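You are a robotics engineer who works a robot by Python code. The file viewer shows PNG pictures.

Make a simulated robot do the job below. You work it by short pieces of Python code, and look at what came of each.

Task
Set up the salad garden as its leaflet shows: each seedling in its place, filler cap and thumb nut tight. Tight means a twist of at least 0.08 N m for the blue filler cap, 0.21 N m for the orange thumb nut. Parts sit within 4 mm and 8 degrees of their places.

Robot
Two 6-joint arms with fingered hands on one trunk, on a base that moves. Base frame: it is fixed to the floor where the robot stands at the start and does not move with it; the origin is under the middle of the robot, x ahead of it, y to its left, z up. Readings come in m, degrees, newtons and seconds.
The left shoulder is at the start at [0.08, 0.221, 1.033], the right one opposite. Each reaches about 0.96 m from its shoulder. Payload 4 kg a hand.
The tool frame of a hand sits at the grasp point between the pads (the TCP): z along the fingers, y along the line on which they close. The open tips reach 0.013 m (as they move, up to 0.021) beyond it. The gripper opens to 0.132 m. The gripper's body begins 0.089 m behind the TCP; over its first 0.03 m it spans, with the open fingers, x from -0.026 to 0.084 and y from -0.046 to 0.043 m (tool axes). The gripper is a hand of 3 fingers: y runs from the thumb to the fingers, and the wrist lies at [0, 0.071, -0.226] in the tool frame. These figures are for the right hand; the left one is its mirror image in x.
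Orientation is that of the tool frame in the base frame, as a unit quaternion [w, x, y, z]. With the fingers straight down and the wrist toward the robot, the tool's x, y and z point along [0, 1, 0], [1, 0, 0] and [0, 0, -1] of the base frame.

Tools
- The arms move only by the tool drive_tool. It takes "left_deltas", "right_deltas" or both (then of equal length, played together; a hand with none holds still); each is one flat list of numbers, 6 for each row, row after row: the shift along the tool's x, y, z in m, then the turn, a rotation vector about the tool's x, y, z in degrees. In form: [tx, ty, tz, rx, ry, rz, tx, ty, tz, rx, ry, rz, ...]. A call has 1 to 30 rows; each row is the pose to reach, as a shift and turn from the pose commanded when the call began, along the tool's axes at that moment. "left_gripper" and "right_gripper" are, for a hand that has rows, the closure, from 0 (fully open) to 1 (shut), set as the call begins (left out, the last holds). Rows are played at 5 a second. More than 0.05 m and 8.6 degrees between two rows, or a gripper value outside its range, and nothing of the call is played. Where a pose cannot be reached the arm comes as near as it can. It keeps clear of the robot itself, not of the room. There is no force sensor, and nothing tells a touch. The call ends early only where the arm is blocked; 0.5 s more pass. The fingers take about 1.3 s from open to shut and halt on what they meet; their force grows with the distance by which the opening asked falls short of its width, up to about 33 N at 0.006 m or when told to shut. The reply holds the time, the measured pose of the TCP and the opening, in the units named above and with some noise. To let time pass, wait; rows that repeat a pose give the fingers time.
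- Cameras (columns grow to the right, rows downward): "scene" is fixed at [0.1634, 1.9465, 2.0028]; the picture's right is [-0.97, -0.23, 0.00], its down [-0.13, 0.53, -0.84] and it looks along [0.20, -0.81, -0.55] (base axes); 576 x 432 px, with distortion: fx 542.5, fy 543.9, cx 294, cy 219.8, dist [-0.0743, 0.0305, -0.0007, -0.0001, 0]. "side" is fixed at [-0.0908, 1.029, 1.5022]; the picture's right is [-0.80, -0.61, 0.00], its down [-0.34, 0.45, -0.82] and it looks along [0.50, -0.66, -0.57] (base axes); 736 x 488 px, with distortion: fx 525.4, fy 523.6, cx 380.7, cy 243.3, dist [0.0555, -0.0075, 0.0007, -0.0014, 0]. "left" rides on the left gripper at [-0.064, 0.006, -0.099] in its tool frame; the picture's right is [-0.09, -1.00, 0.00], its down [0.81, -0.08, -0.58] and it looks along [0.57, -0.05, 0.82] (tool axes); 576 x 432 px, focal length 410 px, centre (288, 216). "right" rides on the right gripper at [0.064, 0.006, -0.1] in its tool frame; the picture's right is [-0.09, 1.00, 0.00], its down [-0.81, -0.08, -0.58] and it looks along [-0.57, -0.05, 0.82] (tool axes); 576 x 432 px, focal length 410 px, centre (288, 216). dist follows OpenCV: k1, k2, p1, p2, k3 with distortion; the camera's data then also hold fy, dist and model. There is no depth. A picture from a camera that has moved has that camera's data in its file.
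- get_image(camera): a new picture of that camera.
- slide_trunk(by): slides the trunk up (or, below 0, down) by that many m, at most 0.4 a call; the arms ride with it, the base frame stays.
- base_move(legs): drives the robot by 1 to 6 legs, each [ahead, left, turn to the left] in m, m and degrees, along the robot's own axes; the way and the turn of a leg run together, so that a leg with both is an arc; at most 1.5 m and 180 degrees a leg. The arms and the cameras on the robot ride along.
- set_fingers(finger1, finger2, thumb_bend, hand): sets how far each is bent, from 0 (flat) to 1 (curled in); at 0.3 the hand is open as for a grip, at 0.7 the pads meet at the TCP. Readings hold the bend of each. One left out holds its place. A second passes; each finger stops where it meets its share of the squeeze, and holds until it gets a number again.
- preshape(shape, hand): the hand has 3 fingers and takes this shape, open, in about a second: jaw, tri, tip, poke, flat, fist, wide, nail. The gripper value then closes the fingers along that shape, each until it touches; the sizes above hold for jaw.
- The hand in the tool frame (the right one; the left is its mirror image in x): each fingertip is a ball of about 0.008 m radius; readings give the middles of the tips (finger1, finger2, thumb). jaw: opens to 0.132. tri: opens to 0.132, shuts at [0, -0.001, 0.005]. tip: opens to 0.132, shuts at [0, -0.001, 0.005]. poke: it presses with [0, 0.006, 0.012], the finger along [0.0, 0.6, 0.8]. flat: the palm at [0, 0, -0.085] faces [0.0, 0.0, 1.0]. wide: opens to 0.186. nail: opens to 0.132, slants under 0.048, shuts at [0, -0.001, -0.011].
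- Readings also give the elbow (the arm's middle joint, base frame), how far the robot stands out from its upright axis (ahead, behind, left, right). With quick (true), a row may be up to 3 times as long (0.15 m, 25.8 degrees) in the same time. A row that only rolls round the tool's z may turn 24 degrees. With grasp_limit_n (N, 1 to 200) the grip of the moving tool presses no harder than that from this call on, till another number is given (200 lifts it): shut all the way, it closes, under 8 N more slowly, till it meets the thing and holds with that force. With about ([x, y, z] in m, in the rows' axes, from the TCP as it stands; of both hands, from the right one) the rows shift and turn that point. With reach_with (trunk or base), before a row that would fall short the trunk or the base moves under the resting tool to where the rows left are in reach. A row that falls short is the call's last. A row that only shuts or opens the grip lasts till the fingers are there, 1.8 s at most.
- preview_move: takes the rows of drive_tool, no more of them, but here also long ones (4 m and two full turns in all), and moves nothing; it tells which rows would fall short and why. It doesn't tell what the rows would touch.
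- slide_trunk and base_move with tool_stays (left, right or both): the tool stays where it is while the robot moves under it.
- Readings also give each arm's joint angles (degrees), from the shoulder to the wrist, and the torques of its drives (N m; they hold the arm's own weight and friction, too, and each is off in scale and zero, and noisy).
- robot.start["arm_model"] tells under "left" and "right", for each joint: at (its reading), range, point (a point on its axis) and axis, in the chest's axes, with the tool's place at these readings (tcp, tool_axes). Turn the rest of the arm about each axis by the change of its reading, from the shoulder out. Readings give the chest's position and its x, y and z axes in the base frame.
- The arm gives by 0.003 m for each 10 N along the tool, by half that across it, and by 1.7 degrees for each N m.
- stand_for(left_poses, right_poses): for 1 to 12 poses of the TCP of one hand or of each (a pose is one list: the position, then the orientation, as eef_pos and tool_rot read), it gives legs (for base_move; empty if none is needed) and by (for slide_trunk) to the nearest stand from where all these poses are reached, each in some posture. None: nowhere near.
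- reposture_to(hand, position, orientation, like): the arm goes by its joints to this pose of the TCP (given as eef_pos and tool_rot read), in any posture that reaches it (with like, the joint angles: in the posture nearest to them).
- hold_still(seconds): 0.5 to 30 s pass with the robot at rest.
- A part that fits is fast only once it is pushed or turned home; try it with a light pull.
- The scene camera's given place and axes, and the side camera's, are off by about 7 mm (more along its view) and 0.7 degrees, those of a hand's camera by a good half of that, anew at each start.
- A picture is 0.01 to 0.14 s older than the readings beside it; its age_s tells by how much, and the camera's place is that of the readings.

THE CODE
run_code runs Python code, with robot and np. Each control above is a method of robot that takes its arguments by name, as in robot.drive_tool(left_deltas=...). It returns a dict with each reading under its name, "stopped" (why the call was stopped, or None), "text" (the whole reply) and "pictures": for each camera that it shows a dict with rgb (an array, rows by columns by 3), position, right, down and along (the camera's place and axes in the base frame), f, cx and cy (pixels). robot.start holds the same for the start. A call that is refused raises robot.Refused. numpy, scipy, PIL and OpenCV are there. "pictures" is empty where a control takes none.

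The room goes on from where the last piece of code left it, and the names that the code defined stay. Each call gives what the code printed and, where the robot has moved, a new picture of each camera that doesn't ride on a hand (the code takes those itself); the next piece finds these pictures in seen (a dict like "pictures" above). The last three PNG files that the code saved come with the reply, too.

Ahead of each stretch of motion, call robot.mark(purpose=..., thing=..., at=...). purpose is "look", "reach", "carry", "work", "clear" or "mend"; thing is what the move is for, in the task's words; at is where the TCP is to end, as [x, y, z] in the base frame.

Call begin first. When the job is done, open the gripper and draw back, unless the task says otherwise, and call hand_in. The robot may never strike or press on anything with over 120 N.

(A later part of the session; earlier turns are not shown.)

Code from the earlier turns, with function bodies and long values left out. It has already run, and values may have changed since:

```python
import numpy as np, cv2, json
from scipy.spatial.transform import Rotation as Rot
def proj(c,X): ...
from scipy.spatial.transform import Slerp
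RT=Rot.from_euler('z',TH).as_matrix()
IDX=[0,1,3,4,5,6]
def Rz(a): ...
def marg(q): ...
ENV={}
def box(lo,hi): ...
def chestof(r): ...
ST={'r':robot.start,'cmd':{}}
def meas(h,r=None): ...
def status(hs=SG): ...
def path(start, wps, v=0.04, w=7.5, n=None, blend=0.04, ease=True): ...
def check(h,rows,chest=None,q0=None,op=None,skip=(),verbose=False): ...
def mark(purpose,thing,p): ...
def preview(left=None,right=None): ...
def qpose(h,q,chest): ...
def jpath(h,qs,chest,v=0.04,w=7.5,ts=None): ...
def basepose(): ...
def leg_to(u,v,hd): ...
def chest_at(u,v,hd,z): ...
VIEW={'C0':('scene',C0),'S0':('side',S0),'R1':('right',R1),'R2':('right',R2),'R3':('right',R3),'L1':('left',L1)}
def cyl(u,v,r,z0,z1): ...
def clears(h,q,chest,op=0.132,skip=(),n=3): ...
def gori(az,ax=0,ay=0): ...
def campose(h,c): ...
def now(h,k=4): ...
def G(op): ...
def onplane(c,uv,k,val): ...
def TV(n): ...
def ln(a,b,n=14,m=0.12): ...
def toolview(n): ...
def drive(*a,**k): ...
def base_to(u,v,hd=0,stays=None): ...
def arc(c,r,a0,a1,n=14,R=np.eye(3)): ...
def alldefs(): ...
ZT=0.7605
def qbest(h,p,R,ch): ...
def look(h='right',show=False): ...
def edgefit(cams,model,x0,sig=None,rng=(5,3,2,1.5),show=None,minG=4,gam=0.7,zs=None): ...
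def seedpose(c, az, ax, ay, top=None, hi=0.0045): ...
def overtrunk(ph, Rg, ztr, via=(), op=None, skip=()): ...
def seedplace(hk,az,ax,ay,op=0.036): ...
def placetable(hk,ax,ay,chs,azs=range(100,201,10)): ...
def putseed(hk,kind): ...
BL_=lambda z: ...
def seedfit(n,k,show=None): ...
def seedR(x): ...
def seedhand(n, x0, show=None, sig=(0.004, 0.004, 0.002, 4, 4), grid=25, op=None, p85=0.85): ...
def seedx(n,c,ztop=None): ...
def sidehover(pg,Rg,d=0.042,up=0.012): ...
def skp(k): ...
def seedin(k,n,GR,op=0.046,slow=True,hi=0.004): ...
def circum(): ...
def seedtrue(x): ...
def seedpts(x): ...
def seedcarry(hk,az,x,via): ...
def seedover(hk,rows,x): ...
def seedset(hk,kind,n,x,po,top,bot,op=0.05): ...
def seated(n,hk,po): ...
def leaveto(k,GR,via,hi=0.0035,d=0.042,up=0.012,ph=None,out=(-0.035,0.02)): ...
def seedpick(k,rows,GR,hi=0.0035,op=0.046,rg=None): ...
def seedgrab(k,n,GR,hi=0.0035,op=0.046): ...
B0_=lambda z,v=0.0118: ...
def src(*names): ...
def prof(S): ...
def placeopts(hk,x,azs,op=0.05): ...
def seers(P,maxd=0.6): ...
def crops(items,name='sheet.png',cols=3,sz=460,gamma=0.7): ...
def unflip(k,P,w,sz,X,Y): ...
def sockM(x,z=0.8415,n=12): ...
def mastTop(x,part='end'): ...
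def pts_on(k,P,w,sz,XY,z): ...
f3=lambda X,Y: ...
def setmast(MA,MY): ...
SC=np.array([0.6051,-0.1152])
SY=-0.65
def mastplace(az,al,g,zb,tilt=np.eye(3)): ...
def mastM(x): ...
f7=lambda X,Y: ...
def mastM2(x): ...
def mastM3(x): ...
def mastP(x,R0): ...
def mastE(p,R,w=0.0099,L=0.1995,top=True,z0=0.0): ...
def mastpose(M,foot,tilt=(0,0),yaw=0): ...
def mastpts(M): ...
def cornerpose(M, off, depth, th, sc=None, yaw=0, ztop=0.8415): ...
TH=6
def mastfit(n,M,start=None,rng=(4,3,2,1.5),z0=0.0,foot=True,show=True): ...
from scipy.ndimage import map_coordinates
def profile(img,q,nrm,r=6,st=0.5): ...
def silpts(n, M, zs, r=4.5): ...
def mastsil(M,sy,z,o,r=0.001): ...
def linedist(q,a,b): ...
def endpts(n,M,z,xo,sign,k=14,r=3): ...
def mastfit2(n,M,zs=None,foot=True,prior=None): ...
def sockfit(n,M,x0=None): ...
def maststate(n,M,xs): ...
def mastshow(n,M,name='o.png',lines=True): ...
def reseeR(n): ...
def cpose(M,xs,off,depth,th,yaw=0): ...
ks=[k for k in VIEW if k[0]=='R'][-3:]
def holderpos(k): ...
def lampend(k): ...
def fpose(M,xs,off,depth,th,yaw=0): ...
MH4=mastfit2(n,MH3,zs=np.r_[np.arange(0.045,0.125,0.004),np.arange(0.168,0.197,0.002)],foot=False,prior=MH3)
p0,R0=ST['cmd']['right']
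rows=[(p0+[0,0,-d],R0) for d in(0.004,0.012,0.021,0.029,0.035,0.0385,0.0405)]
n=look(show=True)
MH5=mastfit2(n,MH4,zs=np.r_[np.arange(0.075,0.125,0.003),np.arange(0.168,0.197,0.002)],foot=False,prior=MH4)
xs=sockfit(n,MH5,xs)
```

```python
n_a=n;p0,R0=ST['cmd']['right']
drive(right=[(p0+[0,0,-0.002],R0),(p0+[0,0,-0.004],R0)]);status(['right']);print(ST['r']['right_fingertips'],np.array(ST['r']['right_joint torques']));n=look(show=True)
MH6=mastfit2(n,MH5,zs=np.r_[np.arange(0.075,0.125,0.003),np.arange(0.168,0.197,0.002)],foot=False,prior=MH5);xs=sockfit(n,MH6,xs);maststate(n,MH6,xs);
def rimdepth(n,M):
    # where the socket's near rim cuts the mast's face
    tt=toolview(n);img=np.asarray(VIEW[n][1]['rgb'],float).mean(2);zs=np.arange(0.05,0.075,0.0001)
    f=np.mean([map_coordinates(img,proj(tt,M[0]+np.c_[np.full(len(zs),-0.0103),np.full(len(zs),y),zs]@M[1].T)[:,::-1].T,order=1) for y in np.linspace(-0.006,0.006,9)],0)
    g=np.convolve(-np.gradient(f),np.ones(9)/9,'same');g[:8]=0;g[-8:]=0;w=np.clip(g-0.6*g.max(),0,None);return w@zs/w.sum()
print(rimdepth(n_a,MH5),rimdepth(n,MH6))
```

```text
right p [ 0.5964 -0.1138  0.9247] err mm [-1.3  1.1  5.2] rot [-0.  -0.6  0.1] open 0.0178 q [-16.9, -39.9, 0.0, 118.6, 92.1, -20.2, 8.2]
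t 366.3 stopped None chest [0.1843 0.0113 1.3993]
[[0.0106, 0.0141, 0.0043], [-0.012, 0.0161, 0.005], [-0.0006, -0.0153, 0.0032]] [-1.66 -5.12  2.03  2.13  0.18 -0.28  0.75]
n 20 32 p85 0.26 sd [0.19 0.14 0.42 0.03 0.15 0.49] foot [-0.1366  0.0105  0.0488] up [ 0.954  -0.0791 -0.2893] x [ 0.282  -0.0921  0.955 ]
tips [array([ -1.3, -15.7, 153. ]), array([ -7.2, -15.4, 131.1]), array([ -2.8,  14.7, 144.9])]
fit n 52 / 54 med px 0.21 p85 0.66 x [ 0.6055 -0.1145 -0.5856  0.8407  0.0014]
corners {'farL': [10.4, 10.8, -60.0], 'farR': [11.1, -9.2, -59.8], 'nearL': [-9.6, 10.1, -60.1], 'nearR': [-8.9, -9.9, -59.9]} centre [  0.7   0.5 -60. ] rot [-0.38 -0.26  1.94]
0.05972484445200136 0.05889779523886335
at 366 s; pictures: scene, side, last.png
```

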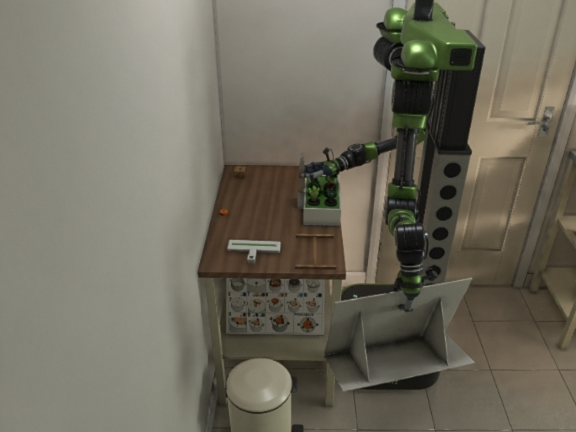

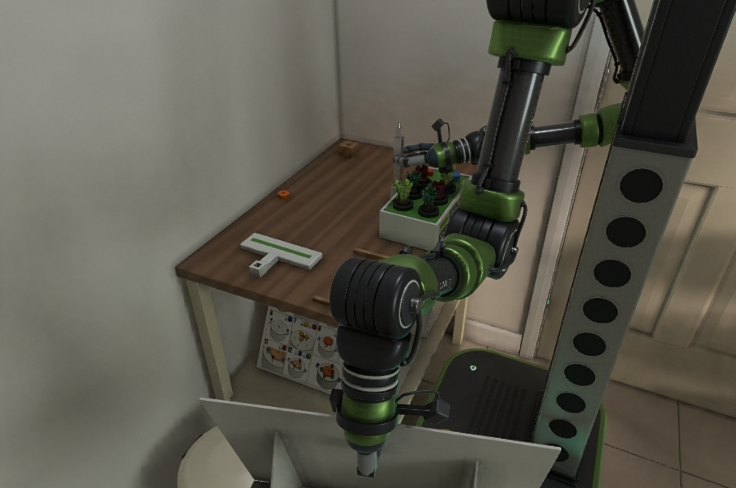

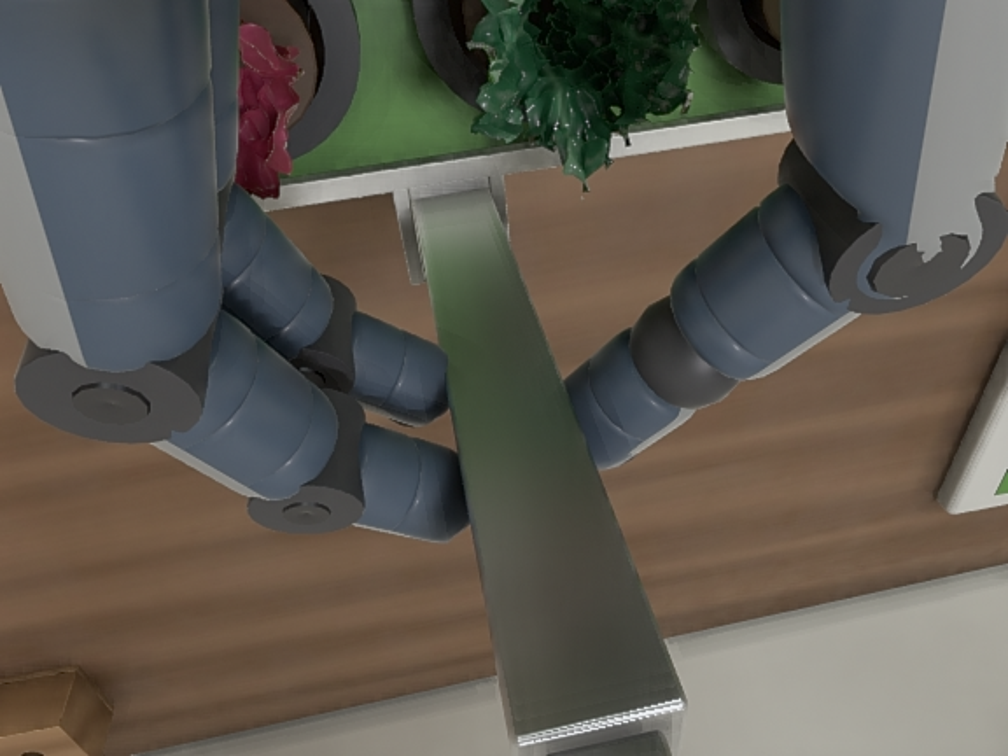

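```python
for P in ([0.7835,0.2757,0.786],[0.7835,0.235,0.78]):
    print(P);[print('  ',o) for o in seers(P,0.5)[:12]]
src('base_to','trunk_to','ride','resync','leafclear','leafpts','setleaf','overtrunk','turnrows','screwcap','capfit','capstate')
```

```text
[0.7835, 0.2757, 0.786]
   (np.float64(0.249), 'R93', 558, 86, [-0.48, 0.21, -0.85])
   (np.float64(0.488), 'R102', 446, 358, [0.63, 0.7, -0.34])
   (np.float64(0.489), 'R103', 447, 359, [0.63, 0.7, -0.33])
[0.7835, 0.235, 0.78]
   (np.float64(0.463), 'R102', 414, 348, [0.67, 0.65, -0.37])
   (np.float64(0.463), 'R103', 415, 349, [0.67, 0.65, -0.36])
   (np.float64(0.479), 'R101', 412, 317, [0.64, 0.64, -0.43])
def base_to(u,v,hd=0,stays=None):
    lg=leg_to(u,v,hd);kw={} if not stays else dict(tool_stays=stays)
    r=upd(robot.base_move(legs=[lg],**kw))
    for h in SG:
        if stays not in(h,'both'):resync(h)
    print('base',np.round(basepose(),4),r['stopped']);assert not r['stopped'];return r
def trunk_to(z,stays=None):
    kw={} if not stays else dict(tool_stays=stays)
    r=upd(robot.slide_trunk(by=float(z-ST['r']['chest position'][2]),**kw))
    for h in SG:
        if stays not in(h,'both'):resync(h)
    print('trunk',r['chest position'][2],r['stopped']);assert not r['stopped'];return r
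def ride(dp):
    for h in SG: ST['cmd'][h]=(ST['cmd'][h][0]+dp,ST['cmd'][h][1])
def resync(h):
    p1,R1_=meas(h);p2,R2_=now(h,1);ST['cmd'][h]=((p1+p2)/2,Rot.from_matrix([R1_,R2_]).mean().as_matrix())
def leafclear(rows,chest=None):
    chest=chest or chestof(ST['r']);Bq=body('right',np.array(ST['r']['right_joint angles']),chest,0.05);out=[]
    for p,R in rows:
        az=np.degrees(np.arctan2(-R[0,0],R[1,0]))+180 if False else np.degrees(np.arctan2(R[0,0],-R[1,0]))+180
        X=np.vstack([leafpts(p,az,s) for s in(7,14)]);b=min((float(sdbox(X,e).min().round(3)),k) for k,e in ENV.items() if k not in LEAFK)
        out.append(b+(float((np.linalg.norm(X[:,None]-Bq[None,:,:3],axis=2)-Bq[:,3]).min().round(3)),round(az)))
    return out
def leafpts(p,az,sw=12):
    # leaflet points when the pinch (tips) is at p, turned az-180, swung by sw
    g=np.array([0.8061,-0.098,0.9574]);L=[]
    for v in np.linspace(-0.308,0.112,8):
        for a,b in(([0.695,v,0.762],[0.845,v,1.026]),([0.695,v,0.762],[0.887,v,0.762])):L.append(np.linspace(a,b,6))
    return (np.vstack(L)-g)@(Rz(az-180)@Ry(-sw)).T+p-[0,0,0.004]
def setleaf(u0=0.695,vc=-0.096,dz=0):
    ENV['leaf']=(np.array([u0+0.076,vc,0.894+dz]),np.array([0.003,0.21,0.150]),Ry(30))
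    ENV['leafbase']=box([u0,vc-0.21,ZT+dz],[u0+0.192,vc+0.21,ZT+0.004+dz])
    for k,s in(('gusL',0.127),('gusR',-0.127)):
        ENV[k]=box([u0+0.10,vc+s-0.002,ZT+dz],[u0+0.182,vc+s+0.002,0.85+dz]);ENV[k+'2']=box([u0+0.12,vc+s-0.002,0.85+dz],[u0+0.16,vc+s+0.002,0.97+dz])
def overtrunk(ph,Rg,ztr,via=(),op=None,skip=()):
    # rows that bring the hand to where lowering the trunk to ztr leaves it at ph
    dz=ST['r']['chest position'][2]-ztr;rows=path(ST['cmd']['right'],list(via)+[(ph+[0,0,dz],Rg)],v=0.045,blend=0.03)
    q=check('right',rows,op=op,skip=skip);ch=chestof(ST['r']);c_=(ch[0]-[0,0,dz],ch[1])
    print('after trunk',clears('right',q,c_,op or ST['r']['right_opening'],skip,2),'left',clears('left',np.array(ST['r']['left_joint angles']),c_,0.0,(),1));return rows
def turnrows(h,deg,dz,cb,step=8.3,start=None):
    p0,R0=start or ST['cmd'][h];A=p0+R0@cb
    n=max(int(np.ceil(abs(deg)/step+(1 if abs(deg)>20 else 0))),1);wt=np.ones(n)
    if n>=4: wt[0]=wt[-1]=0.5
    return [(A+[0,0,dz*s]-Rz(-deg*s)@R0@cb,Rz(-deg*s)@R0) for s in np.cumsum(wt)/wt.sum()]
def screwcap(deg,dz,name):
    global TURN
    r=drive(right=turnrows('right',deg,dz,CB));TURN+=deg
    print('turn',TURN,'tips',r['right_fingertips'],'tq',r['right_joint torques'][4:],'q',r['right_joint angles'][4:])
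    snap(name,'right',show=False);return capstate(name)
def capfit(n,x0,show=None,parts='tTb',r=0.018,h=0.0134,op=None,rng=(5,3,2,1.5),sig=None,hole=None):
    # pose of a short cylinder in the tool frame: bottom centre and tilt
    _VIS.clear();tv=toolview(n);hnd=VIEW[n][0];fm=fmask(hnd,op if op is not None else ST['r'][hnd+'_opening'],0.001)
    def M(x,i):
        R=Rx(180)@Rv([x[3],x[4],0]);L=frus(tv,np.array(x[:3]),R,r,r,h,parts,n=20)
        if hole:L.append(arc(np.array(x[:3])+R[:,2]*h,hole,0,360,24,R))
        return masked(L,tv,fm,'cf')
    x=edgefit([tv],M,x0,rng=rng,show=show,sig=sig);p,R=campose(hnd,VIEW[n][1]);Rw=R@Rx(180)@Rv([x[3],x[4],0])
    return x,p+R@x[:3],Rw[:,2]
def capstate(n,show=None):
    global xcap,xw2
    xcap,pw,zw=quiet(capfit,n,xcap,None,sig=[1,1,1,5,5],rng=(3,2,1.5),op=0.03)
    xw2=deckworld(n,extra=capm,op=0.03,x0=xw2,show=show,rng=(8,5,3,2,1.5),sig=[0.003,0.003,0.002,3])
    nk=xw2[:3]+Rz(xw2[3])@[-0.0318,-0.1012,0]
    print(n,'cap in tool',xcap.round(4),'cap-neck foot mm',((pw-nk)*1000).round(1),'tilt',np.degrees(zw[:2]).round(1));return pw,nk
at 366 s; pictures: none, as the robot has not moved
```

```python
for P in ([0.7835,0.2757,0.786],):
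    print(P);[print('  ',o) for o in seers(P,0.75)[:14]]
crops([('R93',[0.7835,0.26,0.78],70),('R102',[0.7835,0.255,0.78],45),('R101',[0.7835,0.255,0.78],45),('R2',[0.7835,0.255,0.78],45),('R120',[0.7835,0.24,0.78],45),('S55',[0.7835,0.24,0.78],30)],'a.png',gamma=0.9)
```

```text
[0.7835, 0.2757, 0.786]
   (np.float64(0.249), 'R93', 558, 86, [-0.48, 0.21, -0.85])
   (np.float64(0.488), 'R102', 446, 358, [0.63, 0.7, -0.34])
   (np.float64(0.489), 'R103', 447, 359, [0.63, 0.7, -0.33])
   (np.float64(0.504), 'R101', 443, 327, [0.61, 0.69, -0.39])
   (np.float64(0.536), 'R114', 286, 377, [0.66, 0.69, -0.3])
   (np.float64(0.537), 'R115', 286, 380, [0.66, 0.69, -0.3])
   (np.float64(0.54), 'R2', 422, 218, [0.55, 0.7, -0.46])
   (np.float64(0.549), 'R113', 283, 353, [0.65, 0.67, -0.35])
   (np.float64(0.59), 'R126', 570, 392, [0.51, 0.79, -0.35])
   (np.float64(0.629), 'R109', 407, 423, [0.58, 0.77, -0.27])
   (np.float64(0.632), 'R108', 409, 423, [0.58, 0.77, -0.26])
   (np.float64(0.637), 'R107', 401, 397, [0.57, 0.76, -0.31])
   (np.float64(0.652), 'L6', 27, 326, [0.82, -0.41, -0.4])
   (np.float64(0.686), 'R1', 450, 262, [0.69, 0.62, -0.36])
at 366 s; pictures: a.png
```

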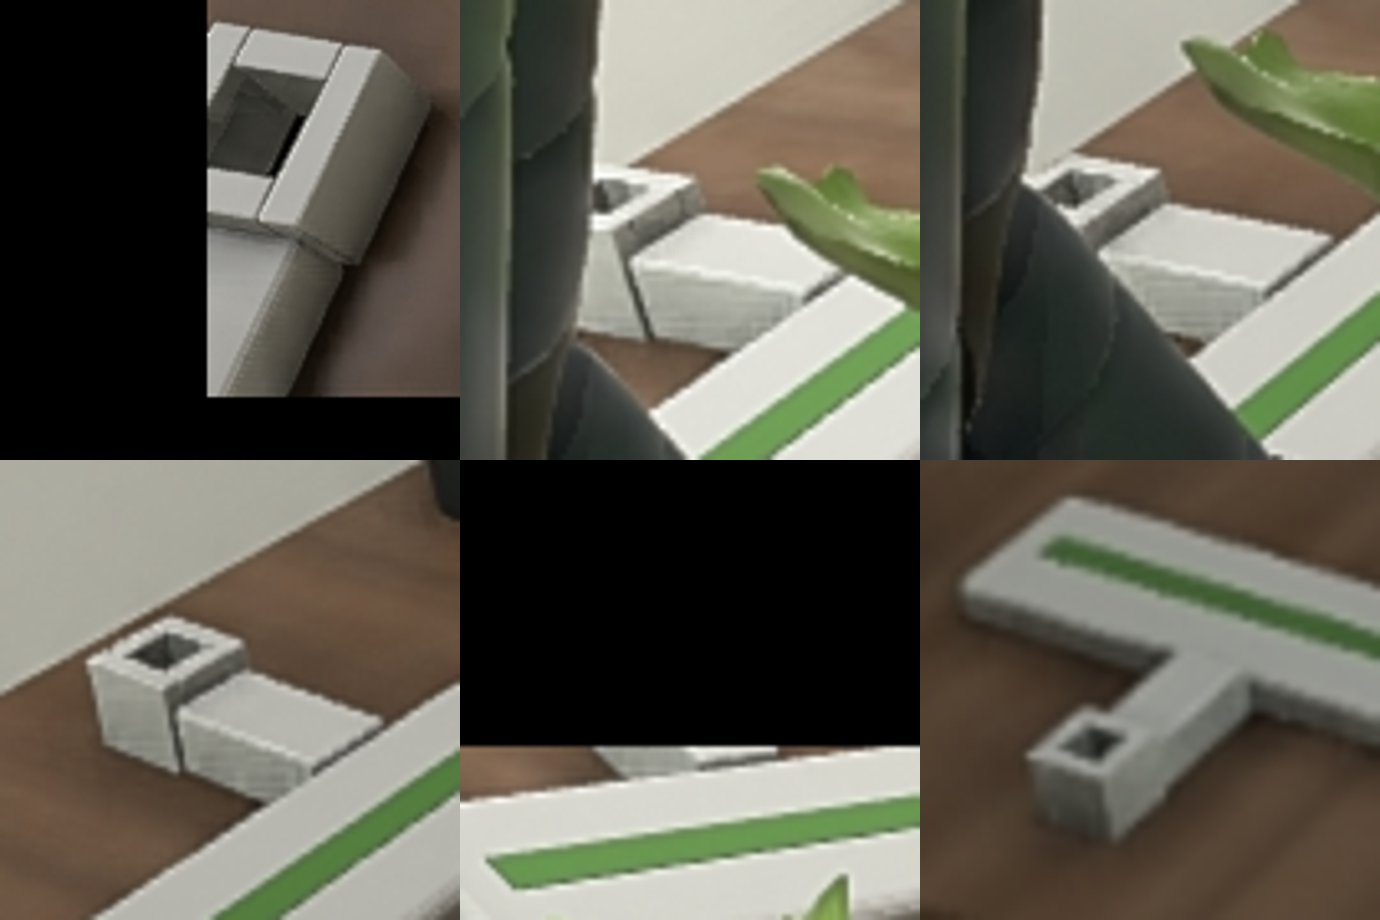

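```python
ZF=0.7812
def setmastup(sc):
    ENV['mast']=(np.r_[sc,ZF+0.1],np.array([0.01,0.01,0.1]),Rz(SY));ENV['spig']=(np.r_[sc,ZF+0.212],np.array([0.007,0.007,0.012]),Rz(SY));ENV['stud']=cyl(sc[0],sc[1],0.004,ZF+0.22,ZF+0.238)
setmastup(SC)
def showq(tag,h,p,R,chs,op=0.03,skip=()):
    c_=chest_at(*chs);q=qbest(h,p,R,c_);print(tag,chs,None if q is None else (q[IDX].round().astype(int).tolist(),round(marg(q)),clears(h,q,c_,op,skip,2)));return q
for al in(15,18):
  for z in(1.30,1.27,1.24):
    showq('lamp pick %d'%al,'right',np.array([0.7835,0.244,0.777]),gori(0,0,al),(0.186,0.14,0.7,z),0.045,('table',))
for z in(1.45,1.5,1.55,1.587):
    for zz in(0.998,1.05):showq('lamp place %.2f'%zz,'right',np.array([0.573,-0.115,zz]),gori(-90,0,16),(0.186,0.14,0.7,z))
ENV['lampup']=box([0.485,-0.215,ZF+0.2],[0.545,-0.015,ZF+0.217])
for z in(1.30,1.33,1.36):
    for az in(130,150,168):showq('nut %d'%az,'right',np.array([0.9287,-0.0505,0.772]),gori(az),(0.186,0.14,0.7,z),0.05,('table','nut'))
del ENV['lampup']
```

```text
lamp pick 15 (0.186, 0.14, 0.7, 1.3) ([-24, 49, 32, 29, -113, 23], 2, [(0.006, 'lamp', 'finger'), (0.009, 'lamphub', 'finger')])
lamp pick 15 (0.186, 0.14, 0.7, 1.27) ([-24, 47, 41, 31, -119, 27], -4, [(0.006, 'lamp', 'finger'), (0.009, 'lamphub', 'finger')])
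lamp pick 15 (0.186, 0.14, 0.7, 1.24) ([-24, 46, 48, 32, -124, 30], -9, [(0.006, 'lamp', 'finger'), (0.009, 'lamphub', 'finger')])
lamp pick 18 (0.186, 0.14, 0.7, 1.3) ([-23, 48, 34, 31, -113, 21], 2, [(0.006, 'lamp', 'finger'), (0.009, 'lamphub', 'finger')])
lamp pick 18 (0.186, 0.14, 0.7, 1.27) ([-23, 46, 43, 33, -119, 25], -4, [(0.006, 'lamp', 'finger'), (0.009, 'lamphub', 'finger')])
lamp pick 18 (0.186, 0.14, 0.7, 1.24) ([-23, 45, 49, 35, -123, 29], -8, [(0.006, 'lamp', 'finger'), (0.009, 'lamphub', 'finger')])
lamp place 1.00 (0.186, 0.14, 0.7, 1.45) ([25, -14, 134, 48, -115, 84], 0, [(0.012, 'spig', 'finger'), (0.014, 'mast', 'finger')])
lamp place 1.05 (0.186, 0.14, 0.7, 1.45) ([25, -9, 140, 53, -122, 93], -7, [(0.031, 'stud', 'finger'), (0.04, 'spig', 'finger')])
lamp place 1.00 (0.186, 0.14, 0.7, 1.5) ([25, -17, 127, 45, -109, 76], 6, [(0.012, 'spig', 'finger'), (0.014, 'mast', 'finger')])
lamp place 1.05 (0.186, 0.14, 0.7, 1.5) ([25, -14, 134, 48, -115, 84], 0, [(0.031, 'stud', 'finger'), (0.04, 'spig', 'finger')])
lamp place 1.00 (0.186, 0.14, 0.7, 1.55) ([25, -18, 120, 44, -103, 70], 12, [(0.012, 'spig', 'finger'), (0.014, 'mast', 'finger')])
lamp place 1.05 (0.186, 0.14, 0.7, 1.55) ([25, -17, 127, 46, -109, 77], 6, [(0.031, 'stud', 'finger'), (0.04, 'spig', 'finger')])
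lamp place 1.00 (0.186, 0.14, 0.7, 1.587) ([25, -18, 114, 43, -98, 66], 17, [(0.012, 'spig', 'finger'), (0.014, 'mast', 'finger')])
lamp place 1.05 (0.186, 0.14, 0.7, 1.587) ([25, -18, 122, 44, -104, 72], 11, [(0.031, 'stud', 'finger'), (0.04, 'spig', 'finger')])
nut 130 (0.186, 0.14, 0.7, 1.3) ([-7, 42, 47, -36, -68, -115], 45, [(-0.013, 'lampup', 'upper'), (0.003, 'back', 'finger')])
nut 150 (0.186, 0.14, 0.7, 1.3) ([-5, 37, 54, -26, -60, -137], 35, [(-0.033, 'lampup', 'upper'), (-0.009, 'back', 'finger')])
nut 168 (0.186, 0.14, 0.7, 1.3) ([-3, 35, 58, -13, -55, -160], 12, [(-0.043, 'lampup', 'upper'), (-0.015, 'back', 'finger')])
nut 130 (0.186, 0.14, 0.7, 1.33) ([-7, 43, 38, -38, -63, -110], 36, [(0.003, 'back', 'finger'), (0.026, 'lampup', 'upper')])
nut 150 (0.186, 0.14, 0.7, 1.33) ([-5, 38, 48, -28, -55, -134], 38, [(-0.009, 'back', 'finger'), (0.001, 'lampup', 'upper')])
nut 168 (0.186, 0.14, 0.7, 1.33) ([-3, 36, 52, -14, -50, -159], 13, [(-0.015, 'back', 'finger'), (-0.01, 'lampup', 'upper')])
nut 130 (0.186, 0.14, 0.7, 1.36) ([-7, 48, 24, -41, -56, -103], 22, [(0.003, 'back', 'finger'), (0.066, 'stud', 'elbow')])
nut 150 (0.186, 0.14, 0.7, 1.36) ([-5, 40, 39, -30, -49, -130], 37, [(-0.009, 'back', 'finger'), (0.035, 'spig', 'elbow')])
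nut 168 (0.186, 0.14, 0.7, 1.36) ([-3, 37, 44, -15, -43, -156], 16, [(-0.015, 'back', 'finger'), (0.016, 'spig', 'elbow')])
at 366 s; pictures: none, as the robot has not moved
```

```python
for z in(1.31,1.325,1.335):
  for ax in(0,4):
    for dz in(0,0.03):showq('ax %d dz %.2f'%(ax,dz),'right',np.array([0.7835,0.244,0.777+dz]),gori(0,-ax,16),(0.186,0.14,0.7,z),0.045,('table','lamp','lamphub'))
p0,R0=ST['cmd']['right'];pr_=p0+[0,0,0.005]
rows=[(p0+[0,0,0.004],R0),(pr_,R0),(pr_+[-0.010,0,0.008],R0),(pr_+[-0.030,0,0.028],R0),(pr_+[-0.040,0.002,0.042],R0)]
check('right',rows[1:],op=0.045);print(preview(None,rows))
mark('clear','mast',rows[-1][0])
drive(right=rows,rg=G(0.045));status(['right']);n=look(show=True)
```

```text
ax 0 dz 0.00 (0.186, 0.14, 0.7, 1.31) ([-23, 50, 29, 29, -110, 21], 5, [(0.074, 'back', 'wrist'), (0.116, 'stud', 'elbow')])
ax 0 dz 0.03 (0.186, 0.14, 0.7, 1.31) ([-23, 47, 39, 31, -117, 25], -2, [(0.073, 'back', 'wrist'), (0.108, 'stud', 'elbow')])
ax 4 dz 0.00 (0.186, 0.14, 0.7, 1.31) ([-24, 44, 41, 29, -112, 24], 3, [(0.089, 'back', 'wrist'), (0.105, 'spig', 'elbow')])
ax 4 dz 0.03 (0.186, 0.14, 0.7, 1.31) ([-24, 43, 48, 30, -117, 27], -2, [(0.088, 'back', 'wrist'), (0.102, 'sBL_lv', 'elbow')])
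ax 0 dz 0.00 (0.186, 0.14, 0.7, 1.325) ([-23, 54, 17, 28, -104, 17], 11, [(0.075, 'back', 'wrist'), (0.139, 'stud', 'elbow')])
ax 0 dz 0.03 (0.186, 0.14, 0.7, 1.325) ([-23, 48, 35, 30, -114, 23], 1, [(0.074, 'back', 'wrist'), (0.118, 'stud', 'elbow')])
ax 4 dz 0.00 (0.186, 0.14, 0.7, 1.325) ([-24, 45, 36, 28, -109, 22], 6, [(0.089, 'back', 'wrist'), (0.112, 'stud', 'elbow')])
ax 4 dz 0.03 (0.186, 0.14, 0.7, 1.325) ([-24, 43, 45, 29, -115, 25], 0, [(0.089, 'back', 'wrist'), (0.109, 'spig', 'elbow')])
ax 0 dz 0.00 (0.186, 0.14, 0.7, 1.335) None
ax 0 dz 0.03 (0.186, 0.14, 0.7, 1.335) ([-23, 49, 31, 29, -112, 21], 3, [(0.074, 'back', 'wrist'), (0.126, 'stud', 'elbow')])
ax 4 dz 0.00 (0.186, 0.14, 0.7, 1.335) ([-24, 46, 32, 28, -106, 21], 9, [(0.09, 'back', 'wrist'), (0.119, 'stud', 'elbow')])
ax 4 dz 0.03 (0.186, 0.14, 0.7, 1.335) ([-24, 43, 42, 29, -113, 24], 2, [(0.089, 'back', 'wrist'), (0.113, 'stud', 'elbow')])
right rows 4 clear (0.011, 'mast', 'finger', 0) joint margin 18.4 max step 5.7 end q [-26. -48.   0. 129.  83. -11.  20.]
[]
right p [ 0.5582 -0.1119  0.9662] err mm [ 0.5  1.1 -0.3] rot [ 0.1 -0.1 -0. ] open 0.0458 q [-26.8, -47.8, 0.0, 128.7, 83.4, -10.5, 19.3]
t 368.1 stopped None chest [0.1843 0.0117 1.3986]
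at 368 s; pictures: scene, side, last.png
```

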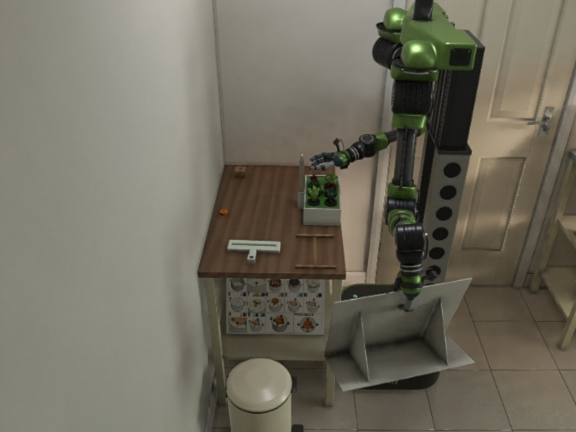

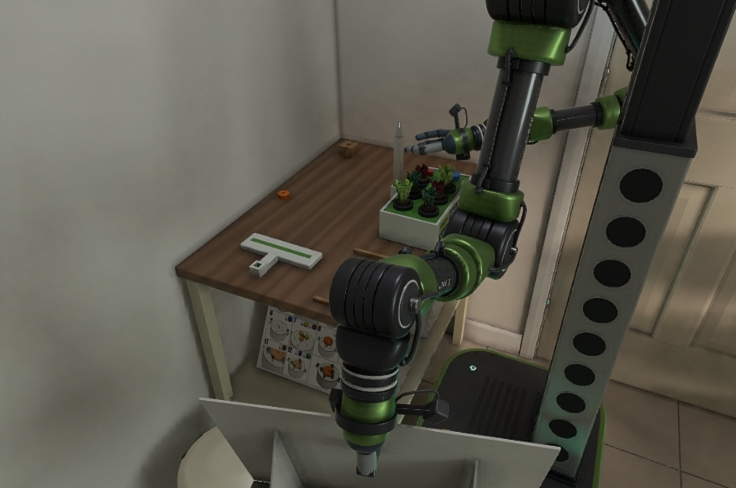

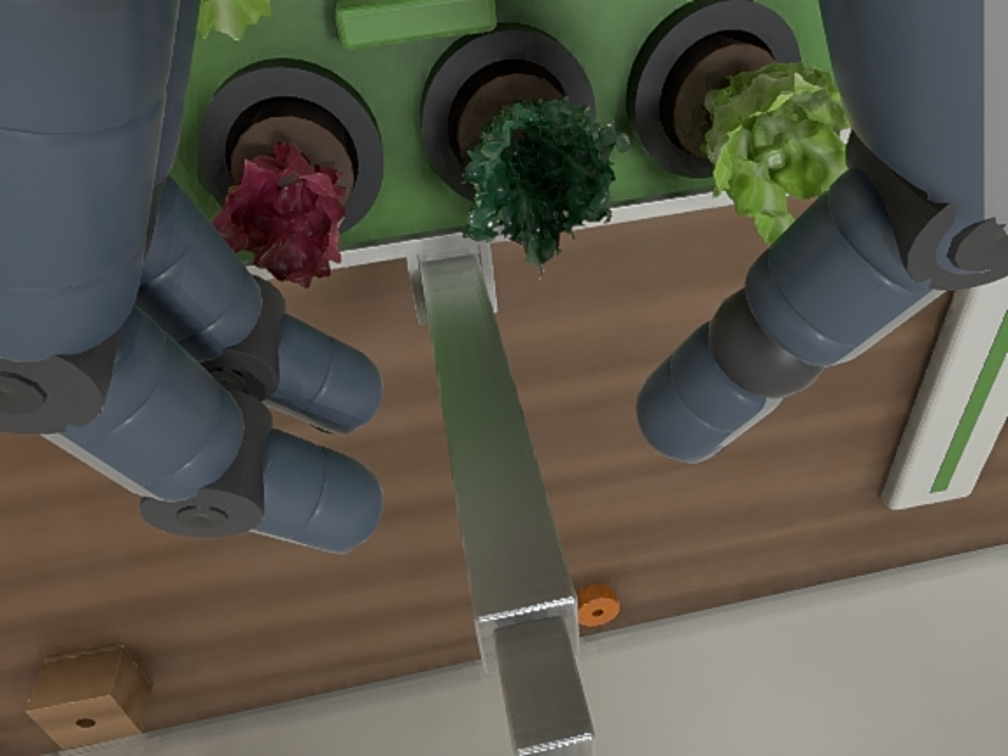

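```python
tv=TV(n);n_sp=n
a,b=[onplane(tv,f7(*q),0,SC[0]-0.0097) for q in((478,619),(574,599))];print('shoulder',a,b,np.linalg.norm(a-b))
for w in(0.013,0.014):
    a,b=[onplane(tv,f7(*q),0,SC[0]-w/2+0.0003) for q in((514,752),(591,736))];c_,d_=[onplane(tv,f7(*q),0,SC[0]-w/2+0.0003) for q in((495,628),(564,615))];print(w,'spigot top',a,b,np.linalg.norm(a-b),'root',c_,d_,np.linalg.norm(c_-d_))
print('nut',onplane(tv,f7(599,612),2,ZT+0.012))
mark('reach','lamp',np.array([0.7835,0.244,0.777]))
base_to(0.184,0.14,0.7);status()
```

```text
shoulder [ 0.5954 -0.1244  0.9797] [ 0.5954 -0.106   0.9797] 0.018447978608712338
0.013 spigot top [ 0.5989 -0.1222  1.0033] [ 0.5989 -0.1092  1.0035] 0.012998279297452871 root [ 0.5989 -0.1216  0.9801] [ 0.5989 -0.1083  0.9804] 0.013383254023691305
0.014 spigot top [ 0.5984 -0.1221  1.0035] [ 0.5984 -0.1092  1.0037] 0.012944820628575273 root [ 0.5984 -0.1216  0.9804] [ 0.5984 -0.1083  0.9807] 0.013328212050135811
nut [ 0.9281 -0.0497  0.7725]
Traceback (most recent call last):
  File "code248", line 7, in <module>
    base_to(0.184,0.14,0.7);status()
    ~~~~~~~^^^^^^^^^^^^^^^^
  File "code67", line 12, in base_to
    r=upd(robot.base_move(legs=[lg],**kw))
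          ~~~~~~~~~~~~~~~^^^^^^^^^^^^^^^^
Refused: 331.1746770784939 is not a number from -180 to 180
at 368 s; pictures: none, as the robot has not moved
```

```python
src('basepose','leg_to','chestof')
print(TH);print(RT)
import re
D=alldefs()
mine=['TH','C','L','T0','R0','RH','pH','qH','SC','SY','MA','MY','MH','ZF','f7','f3','profile','crops','seers','unflip','showq','img','pr_','xm','zt','ks','qs','q0','q1','q2','qm','Rp','pp','ch','al','g','tt','tv','Rm','Rw','uv','vr','im']
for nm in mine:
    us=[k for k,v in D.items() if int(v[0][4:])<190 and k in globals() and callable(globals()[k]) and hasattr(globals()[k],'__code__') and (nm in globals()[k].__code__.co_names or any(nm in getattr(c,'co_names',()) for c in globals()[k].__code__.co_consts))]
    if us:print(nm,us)
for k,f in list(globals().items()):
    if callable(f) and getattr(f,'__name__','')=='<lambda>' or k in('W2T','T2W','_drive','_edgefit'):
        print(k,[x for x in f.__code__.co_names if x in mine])
```

```text
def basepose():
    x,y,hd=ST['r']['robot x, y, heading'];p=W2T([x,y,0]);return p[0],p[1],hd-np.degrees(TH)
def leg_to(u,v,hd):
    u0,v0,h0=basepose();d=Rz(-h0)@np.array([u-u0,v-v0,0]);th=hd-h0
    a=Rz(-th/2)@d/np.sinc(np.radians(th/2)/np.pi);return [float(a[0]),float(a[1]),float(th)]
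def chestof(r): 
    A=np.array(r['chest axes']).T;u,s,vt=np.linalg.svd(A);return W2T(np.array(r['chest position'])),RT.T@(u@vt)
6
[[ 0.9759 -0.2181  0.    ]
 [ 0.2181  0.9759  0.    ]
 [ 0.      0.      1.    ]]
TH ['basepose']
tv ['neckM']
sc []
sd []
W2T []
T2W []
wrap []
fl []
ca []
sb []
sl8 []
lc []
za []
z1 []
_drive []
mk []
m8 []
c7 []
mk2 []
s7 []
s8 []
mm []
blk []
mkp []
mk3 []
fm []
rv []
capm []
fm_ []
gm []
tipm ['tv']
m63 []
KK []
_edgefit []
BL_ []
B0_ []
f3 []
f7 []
at 368 s; pictures: none, as the robot has not moved
```

```python
TH=float(np.arctan2(RT[1,0],RT[0,0]));print(basepose(),leg_to(0.184,0.14,0.7))
lg=leg_to(0.184,0.14,0.7);assert abs(lg[0])<0.01 and abs(lg[2])<1.5 and 0.11<lg[1]<0.14
base_to(0.184,0.14,0.7);status()
```

```text
(np.float64(0.1859567715876018), np.float64(0.01181943741116728), np.float64(0.7000000000000011)) [-0.0003906435128635733, 0.12819490231004338, -1.1102230246251565e-15]
base [0.1814 0.1377 0.6   ] None
left p [0.2997 0.7887 0.9204] err mm [-0.2  0.2  0.3] rot [ 0.1 -0.1  0.1] open 0.0 q [83.9, 10.0, 0.0, 106.8, -8.2, -93.9, -162.2]
right p [0.5568 0.0152 0.9665] err mm [-0.6  0.4 -0.6] rot [-0.  0.  0.] open 0.0458 q [-26.7, -47.8, 0.0, 128.6, 83.5, -10.7, 19.2]
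t 370.2 stopped None chest [0.1838 0.1366 1.3999]
at 370 s; pictures: scene, side
```

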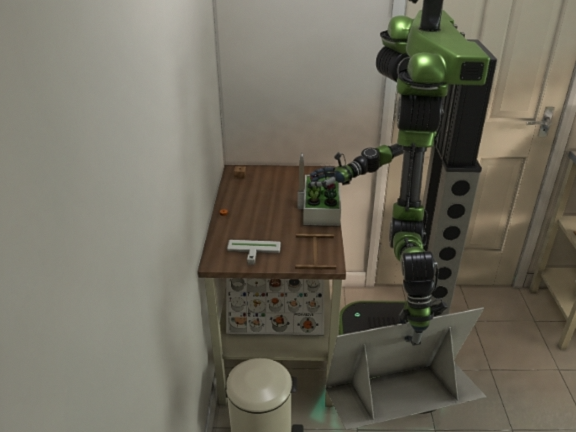

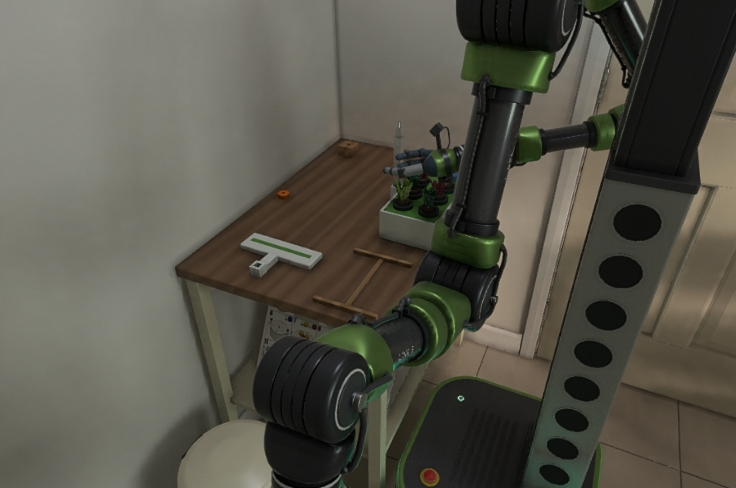

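```python
ch=chestof(ST['r']);ZTR=1.338;dzt=ST['r']['chest position'][2]-ZTR
Rp=gori(0,-4,16);pp=np.array([0.7835,0.243,0.777])
q0=qbest('right',*ST['cmd']['right'],ch);qH=qbest('right',pp+[0,0,0.02+dzt],Rp,ch);print(q0.round(),qH.round(),qbest('right',pp+[0,0,dzt],Rp,ch).round())
for w in (0.0,):
    qm=0.5*(q0+qH)+np.array([0,-4,0,6,0,0,0])
    rows,qs=jpath('right',[q0,qm,qH],ch,v=0.044,w=8.0)
    for (p,R),q in zip(rows,qs):print(p.round(3),q[IDX].round(),clears('right',q,ch,0.046,n=2))
print(preview(None,rows))
```

```text
[-27. -47.   0. 128.  82. -10.  20.] [ -24.   47.    0.   34.   28. -108.   22.] [ -24.   50.    0.   24.   27. -102.   18.]
[0.566 0.032 0.958] [-27. -45. 126.  81. -13.  20.] [(0.032, 'sBL_lv', 'finger'), (0.041, 'sFL_lv', 'finger')]
[0.582 0.065 0.938] [-27. -40. 122.  77. -20.  20.] [(0.027, 'sBL_lv', 'finger'), (0.04, 'sFL_lv', 'finger')]
[0.597 0.097 0.918] [-27. -35. 117.  74. -26.  20.] [(0.036, 'sBL_lv', 'finger'), (0.048, 'sFL_lv', 'palm')]
[0.613 0.128 0.896] [-26. -29. 111.  70. -32.  21.] [(0.024, 'sFL_lv', 'wrist'), (0.061, 'sFL_l0', 'wrist')]
[0.63  0.159 0.873] [-26. -23. 106.  67. -39.  21.] [(0.005, 'sFL_lv', 'wrist'), (0.043, 'sFL_l0', 'wrist')]
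[0.648 0.187 0.851] [-26. -17. 100.  63. -46.  21.] [(0.005, 'sFL_lv', 'wrist'), (0.024, 'sBL_lv', 'wrist')]
[0.665 0.212 0.831] [-26. -11.  94.  59. -52.  21.] [(0.015, 'sFL_lv', 'fore'), (0.019, 'sBL_lv', 'wrist')]
[0.683 0.233 0.813] [-26.  -4.  87.  55. -59.  21.] [(0.018, 'sFL_lv', 'fore'), (0.024, 'lamp', 'finger')]
[0.7   0.249 0.8  ] [-25.   2.  81.  52. -66.  21.] [(0.014, 'lamp', 'finger'), (0.026, 'sFL_lv', 'fore')]
[0.717 0.261 0.791] [-25.   9.  74.  48. -73.  21.] [(0.016, 'lamp', 'finger'), (0.019, 'lamphub', 'finger')]
[0.733 0.267 0.788] [-25.  16.  67.  44. -79.  21.] [(0.001, 'lamphub', 'finger'), (0.021, 'lamp', 'finger')]
[0.748 0.269 0.791] [-25.  22.  60.  41. -86.  21.] [(-0.006, 'lamphub', 'finger'), (0.028, 'lamp', 'finger')]
[0.761 0.267 0.801] [-25.  29.  53.  37. -92.  21.] [(0.004, 'lamphub', 'finger'), (0.034, 'lamp', 'finger')]
[0.772 0.26  0.819] [-24.  36.  45.  33. -99.  22.] [(0.021, 'lamphub', 'finger'), (0.041, 'lamp', 'finger')]
[0.78  0.25  0.844] [ -24.   43.   38.   30. -105.   22.] [(0.046, 'lamphub', 'finger'), (0.057, 'lamp', 'finger')]
[0.784 0.243 0.859] [ -24.   47.   34.   28. -108.   22.] [(0.06, 'lamphub', 'finger'), (0.07, 'lamp', 'finger')]
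[]
at 370 s; pictures: scene, side
```

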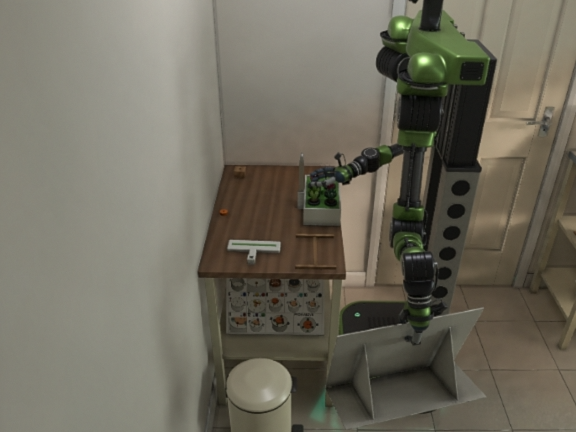

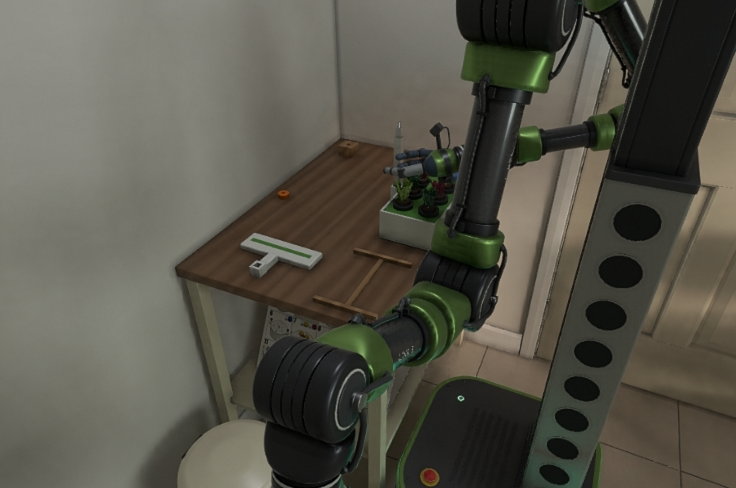

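```python
p0,R0=ST['cmd']['right'];ph=pp+[0,0,0.02+dzt]
for mid,f in (((0.66,0.16,0.925),0.4),):
    pm,Rq=qpose('right',q0+(qH-q0)*0.45,ch);print(pm)
    qm=qbest('right',np.array(mid),Rq,ch);print(qm.round())
    rows,qs=jpath('right',[q0,qm,qH],ch,v=0.044,w=8.0,ts=[0,0.42,1])
    for (p,R),q in zip(rows,qs):print(p.round(3),q[IDX].round(),clears('right',q,ch,0.046,n=2))
Rm=Slerp([0,1],Rot.from_matrix([R0,Rp]))
rows2=path((p0,R0),[(ph,Rp)],v=0.044,w=8)
for p,R in rows2:q=qbest('right',p,R,ch);print(p.round(3),q[IDX].round(),clears('right',q,ch,0.046,n=1))
```

```text
[0.687  0.2268 0.8074]
[-16. -14.   0. 114.  53. -73.  32.]
[0.565 0.033 0.972] [-26. -46. 128.  80. -15.  21.] [(0.046, 'sBL_lv', 'finger'), (0.054, 'sFL_lv', 'finger')]
[0.577 0.066 0.977] [-24. -42. 128.  76. -25.  24.] [(0.059, 'sBL_lv', 'finger'), (0.069, 'sFL_lv', 'finger')]
[0.588 0.094 0.975] [-22. -38. 127.  72. -35.  26.] [(0.069, 'sBL_lv', 'finger'), (0.082, 'sFL_lv', 'palm')]
[0.599 0.117 0.966] [-20. -33. 125.  67. -44.  28.] [(0.078, 'sBL_lv', 'finger'), (0.083, 'sFL_lv', 'wrist')]
[0.611 0.134 0.952] [-18. -28. 122.  63. -54.  30.] [(0.079, 'sFL_lv', 'wrist'), (0.088, 'sBL_lv', 'finger')]
[0.628 0.146 0.938] [-17. -23. 119.  59. -63.  31.] [(0.082, 'sFL_lv', 'wrist'), (0.089, 'sBL_lv', 'palm')]
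[0.651 0.157 0.927] [-16. -17. 116.  54. -71.  32.] [(0.081, 'spig', 'wrist'), (0.084, 'stud', 'wrist')]
[0.682 0.167 0.919] [-16.  -9. 111.  50. -78.  32.] [(0.078, 'spig', 'wrist'), (0.078, 'stud', 'wrist')]
[0.71  0.175 0.904] [-16.  -2. 104.  46. -85.  32.] [(0.076, 'sFL_lv', 'elbow'), (0.088, 'spig', 'fore')]
[0.736 0.181 0.886] [-17.   5.  96.  42. -90.  31.] [(0.063, 'sFL_lv', 'elbow'), (0.084, 'sFM_lv', 'elbow')]
[0.757 0.187 0.87 ] [-17.  12.  87.  39. -95.  31.] [(0.069, 'sFL_lv', 'elbow'), (0.071, 'lamp', 'finger')]
[0.773 0.194 0.857] [ -18.   20.   77.   36. -100.   29.] [(0.055, 'lamphub', 'finger'), (0.059, 'lamp', 'finger')]
[0.784 0.203 0.849] [ -19.   27.   66.   34. -103.   28.] [(0.045, 'lamphub', 'finger'), (0.052, 'lamp', 'finger')]
[0.79  0.215 0.847] [ -21.   34.   54.   31. -106.   26.] [(0.044, 'lamphub', 'finger'), (0.052, 'lamp', 'finger')]
[0.788 0.232 0.853] [ -23.   43.   41.   29. -108.   23.] [(0.052, 'lamphub', 'finger'), (0.063, 'lamp', 'finger')]
[0.784 0.243 0.859] [ -24.   47.   34.   28. -108.   22.] [(0.06, 'lamphub', 'finger'), (0.07, 'lamp', 'finger')]
[0.565 0.023 0.963] [-23. -46. 129.  72. -18.  29.] [(0.037, 'sBL_lv', 'finger')]
[0.582 0.039 0.955] [-17. -42. 129.  62. -32.  36.] [(0.036, 'sBL_lv', 'finger')]
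[0.598 0.056 0.948] [-14. -37. 128.  57. -44.  40.] [(0.041, 'sBL_lv', 'finger')]
[0.614 0.072 0.94 ] [-12. -31. 127.  53. -55.  42.] [(0.049, 'sBL_lv', 'finger')]
[0.63  0.088 0.932] [-12. -25. 125.  50. -65.  44.] [(0.063, 'sBL_lv', 'finger')]
[0.646 0.104 0.925] [-12. -19. 122.  48. -74.  45.] [(0.077, 'sBL_lv', 'palm')]
[0.662 0.121 0.917] [-13. -13. 117.  46. -82.  46.] [(0.071, 'stud', 'wrist')]
[0.679 0.137 0.909] [-14.  -6. 112.  45. -90.  46.] [(0.077, 'stud', 'wrist')]
[0.695 0.153 0.901] [-15.   1. 106.  44. -96.  45.] [(0.077, 'sFL_lv', 'elbow')]
[0.711 0.17  0.894] [ -17.    7.   98.   43. -102.   43.] [(0.073, 'sFL_lv', 'elbow')]
[0.727 0.186 0.886] [ -18.   14.   90.   41. -107.   41.] [(0.082, 'sFL_lv', 'elbow')]
[0.743 0.202 0.878] [ -20.   21.   79.   38. -110.   37.] [(0.083, 'lamp', 'finger')]
[0.759 0.219 0.87 ] [ -22.   30.   66.   35. -112.   32.] [(0.073, 'lamphub', 'finger')]
[0.775 0.235 0.863] [ -23.   40.   48.   31. -111.   26.] [(0.064, 'lamphub', 'finger')]
[0.784 0.243 0.859] [ -24.   47.   34.   28. -108.   22.] [(0.06, 'lamphub', 'finger')]
at 370 s; pictures: none, as the robot has not moved
```

```python
bad=preview(None,rows2);print(bad);assert not bad
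drive(right=rows2,rg=G(0.05));status(['right']);n=look(show=True)
```

```text
[]
right p [0.7829 0.2426 0.8563] err mm [-0.6 -0.4 -2.6] rot [ 0. -0.  0.] open 0.0513 q [-23.9, 45.1, 0.0, 37.3, 28.4, -109.5, 22.2]
t 373.7 stopped None chest [0.1859 0.1402 1.3998]
at 374 s; pictures: scene, side, last.png
```

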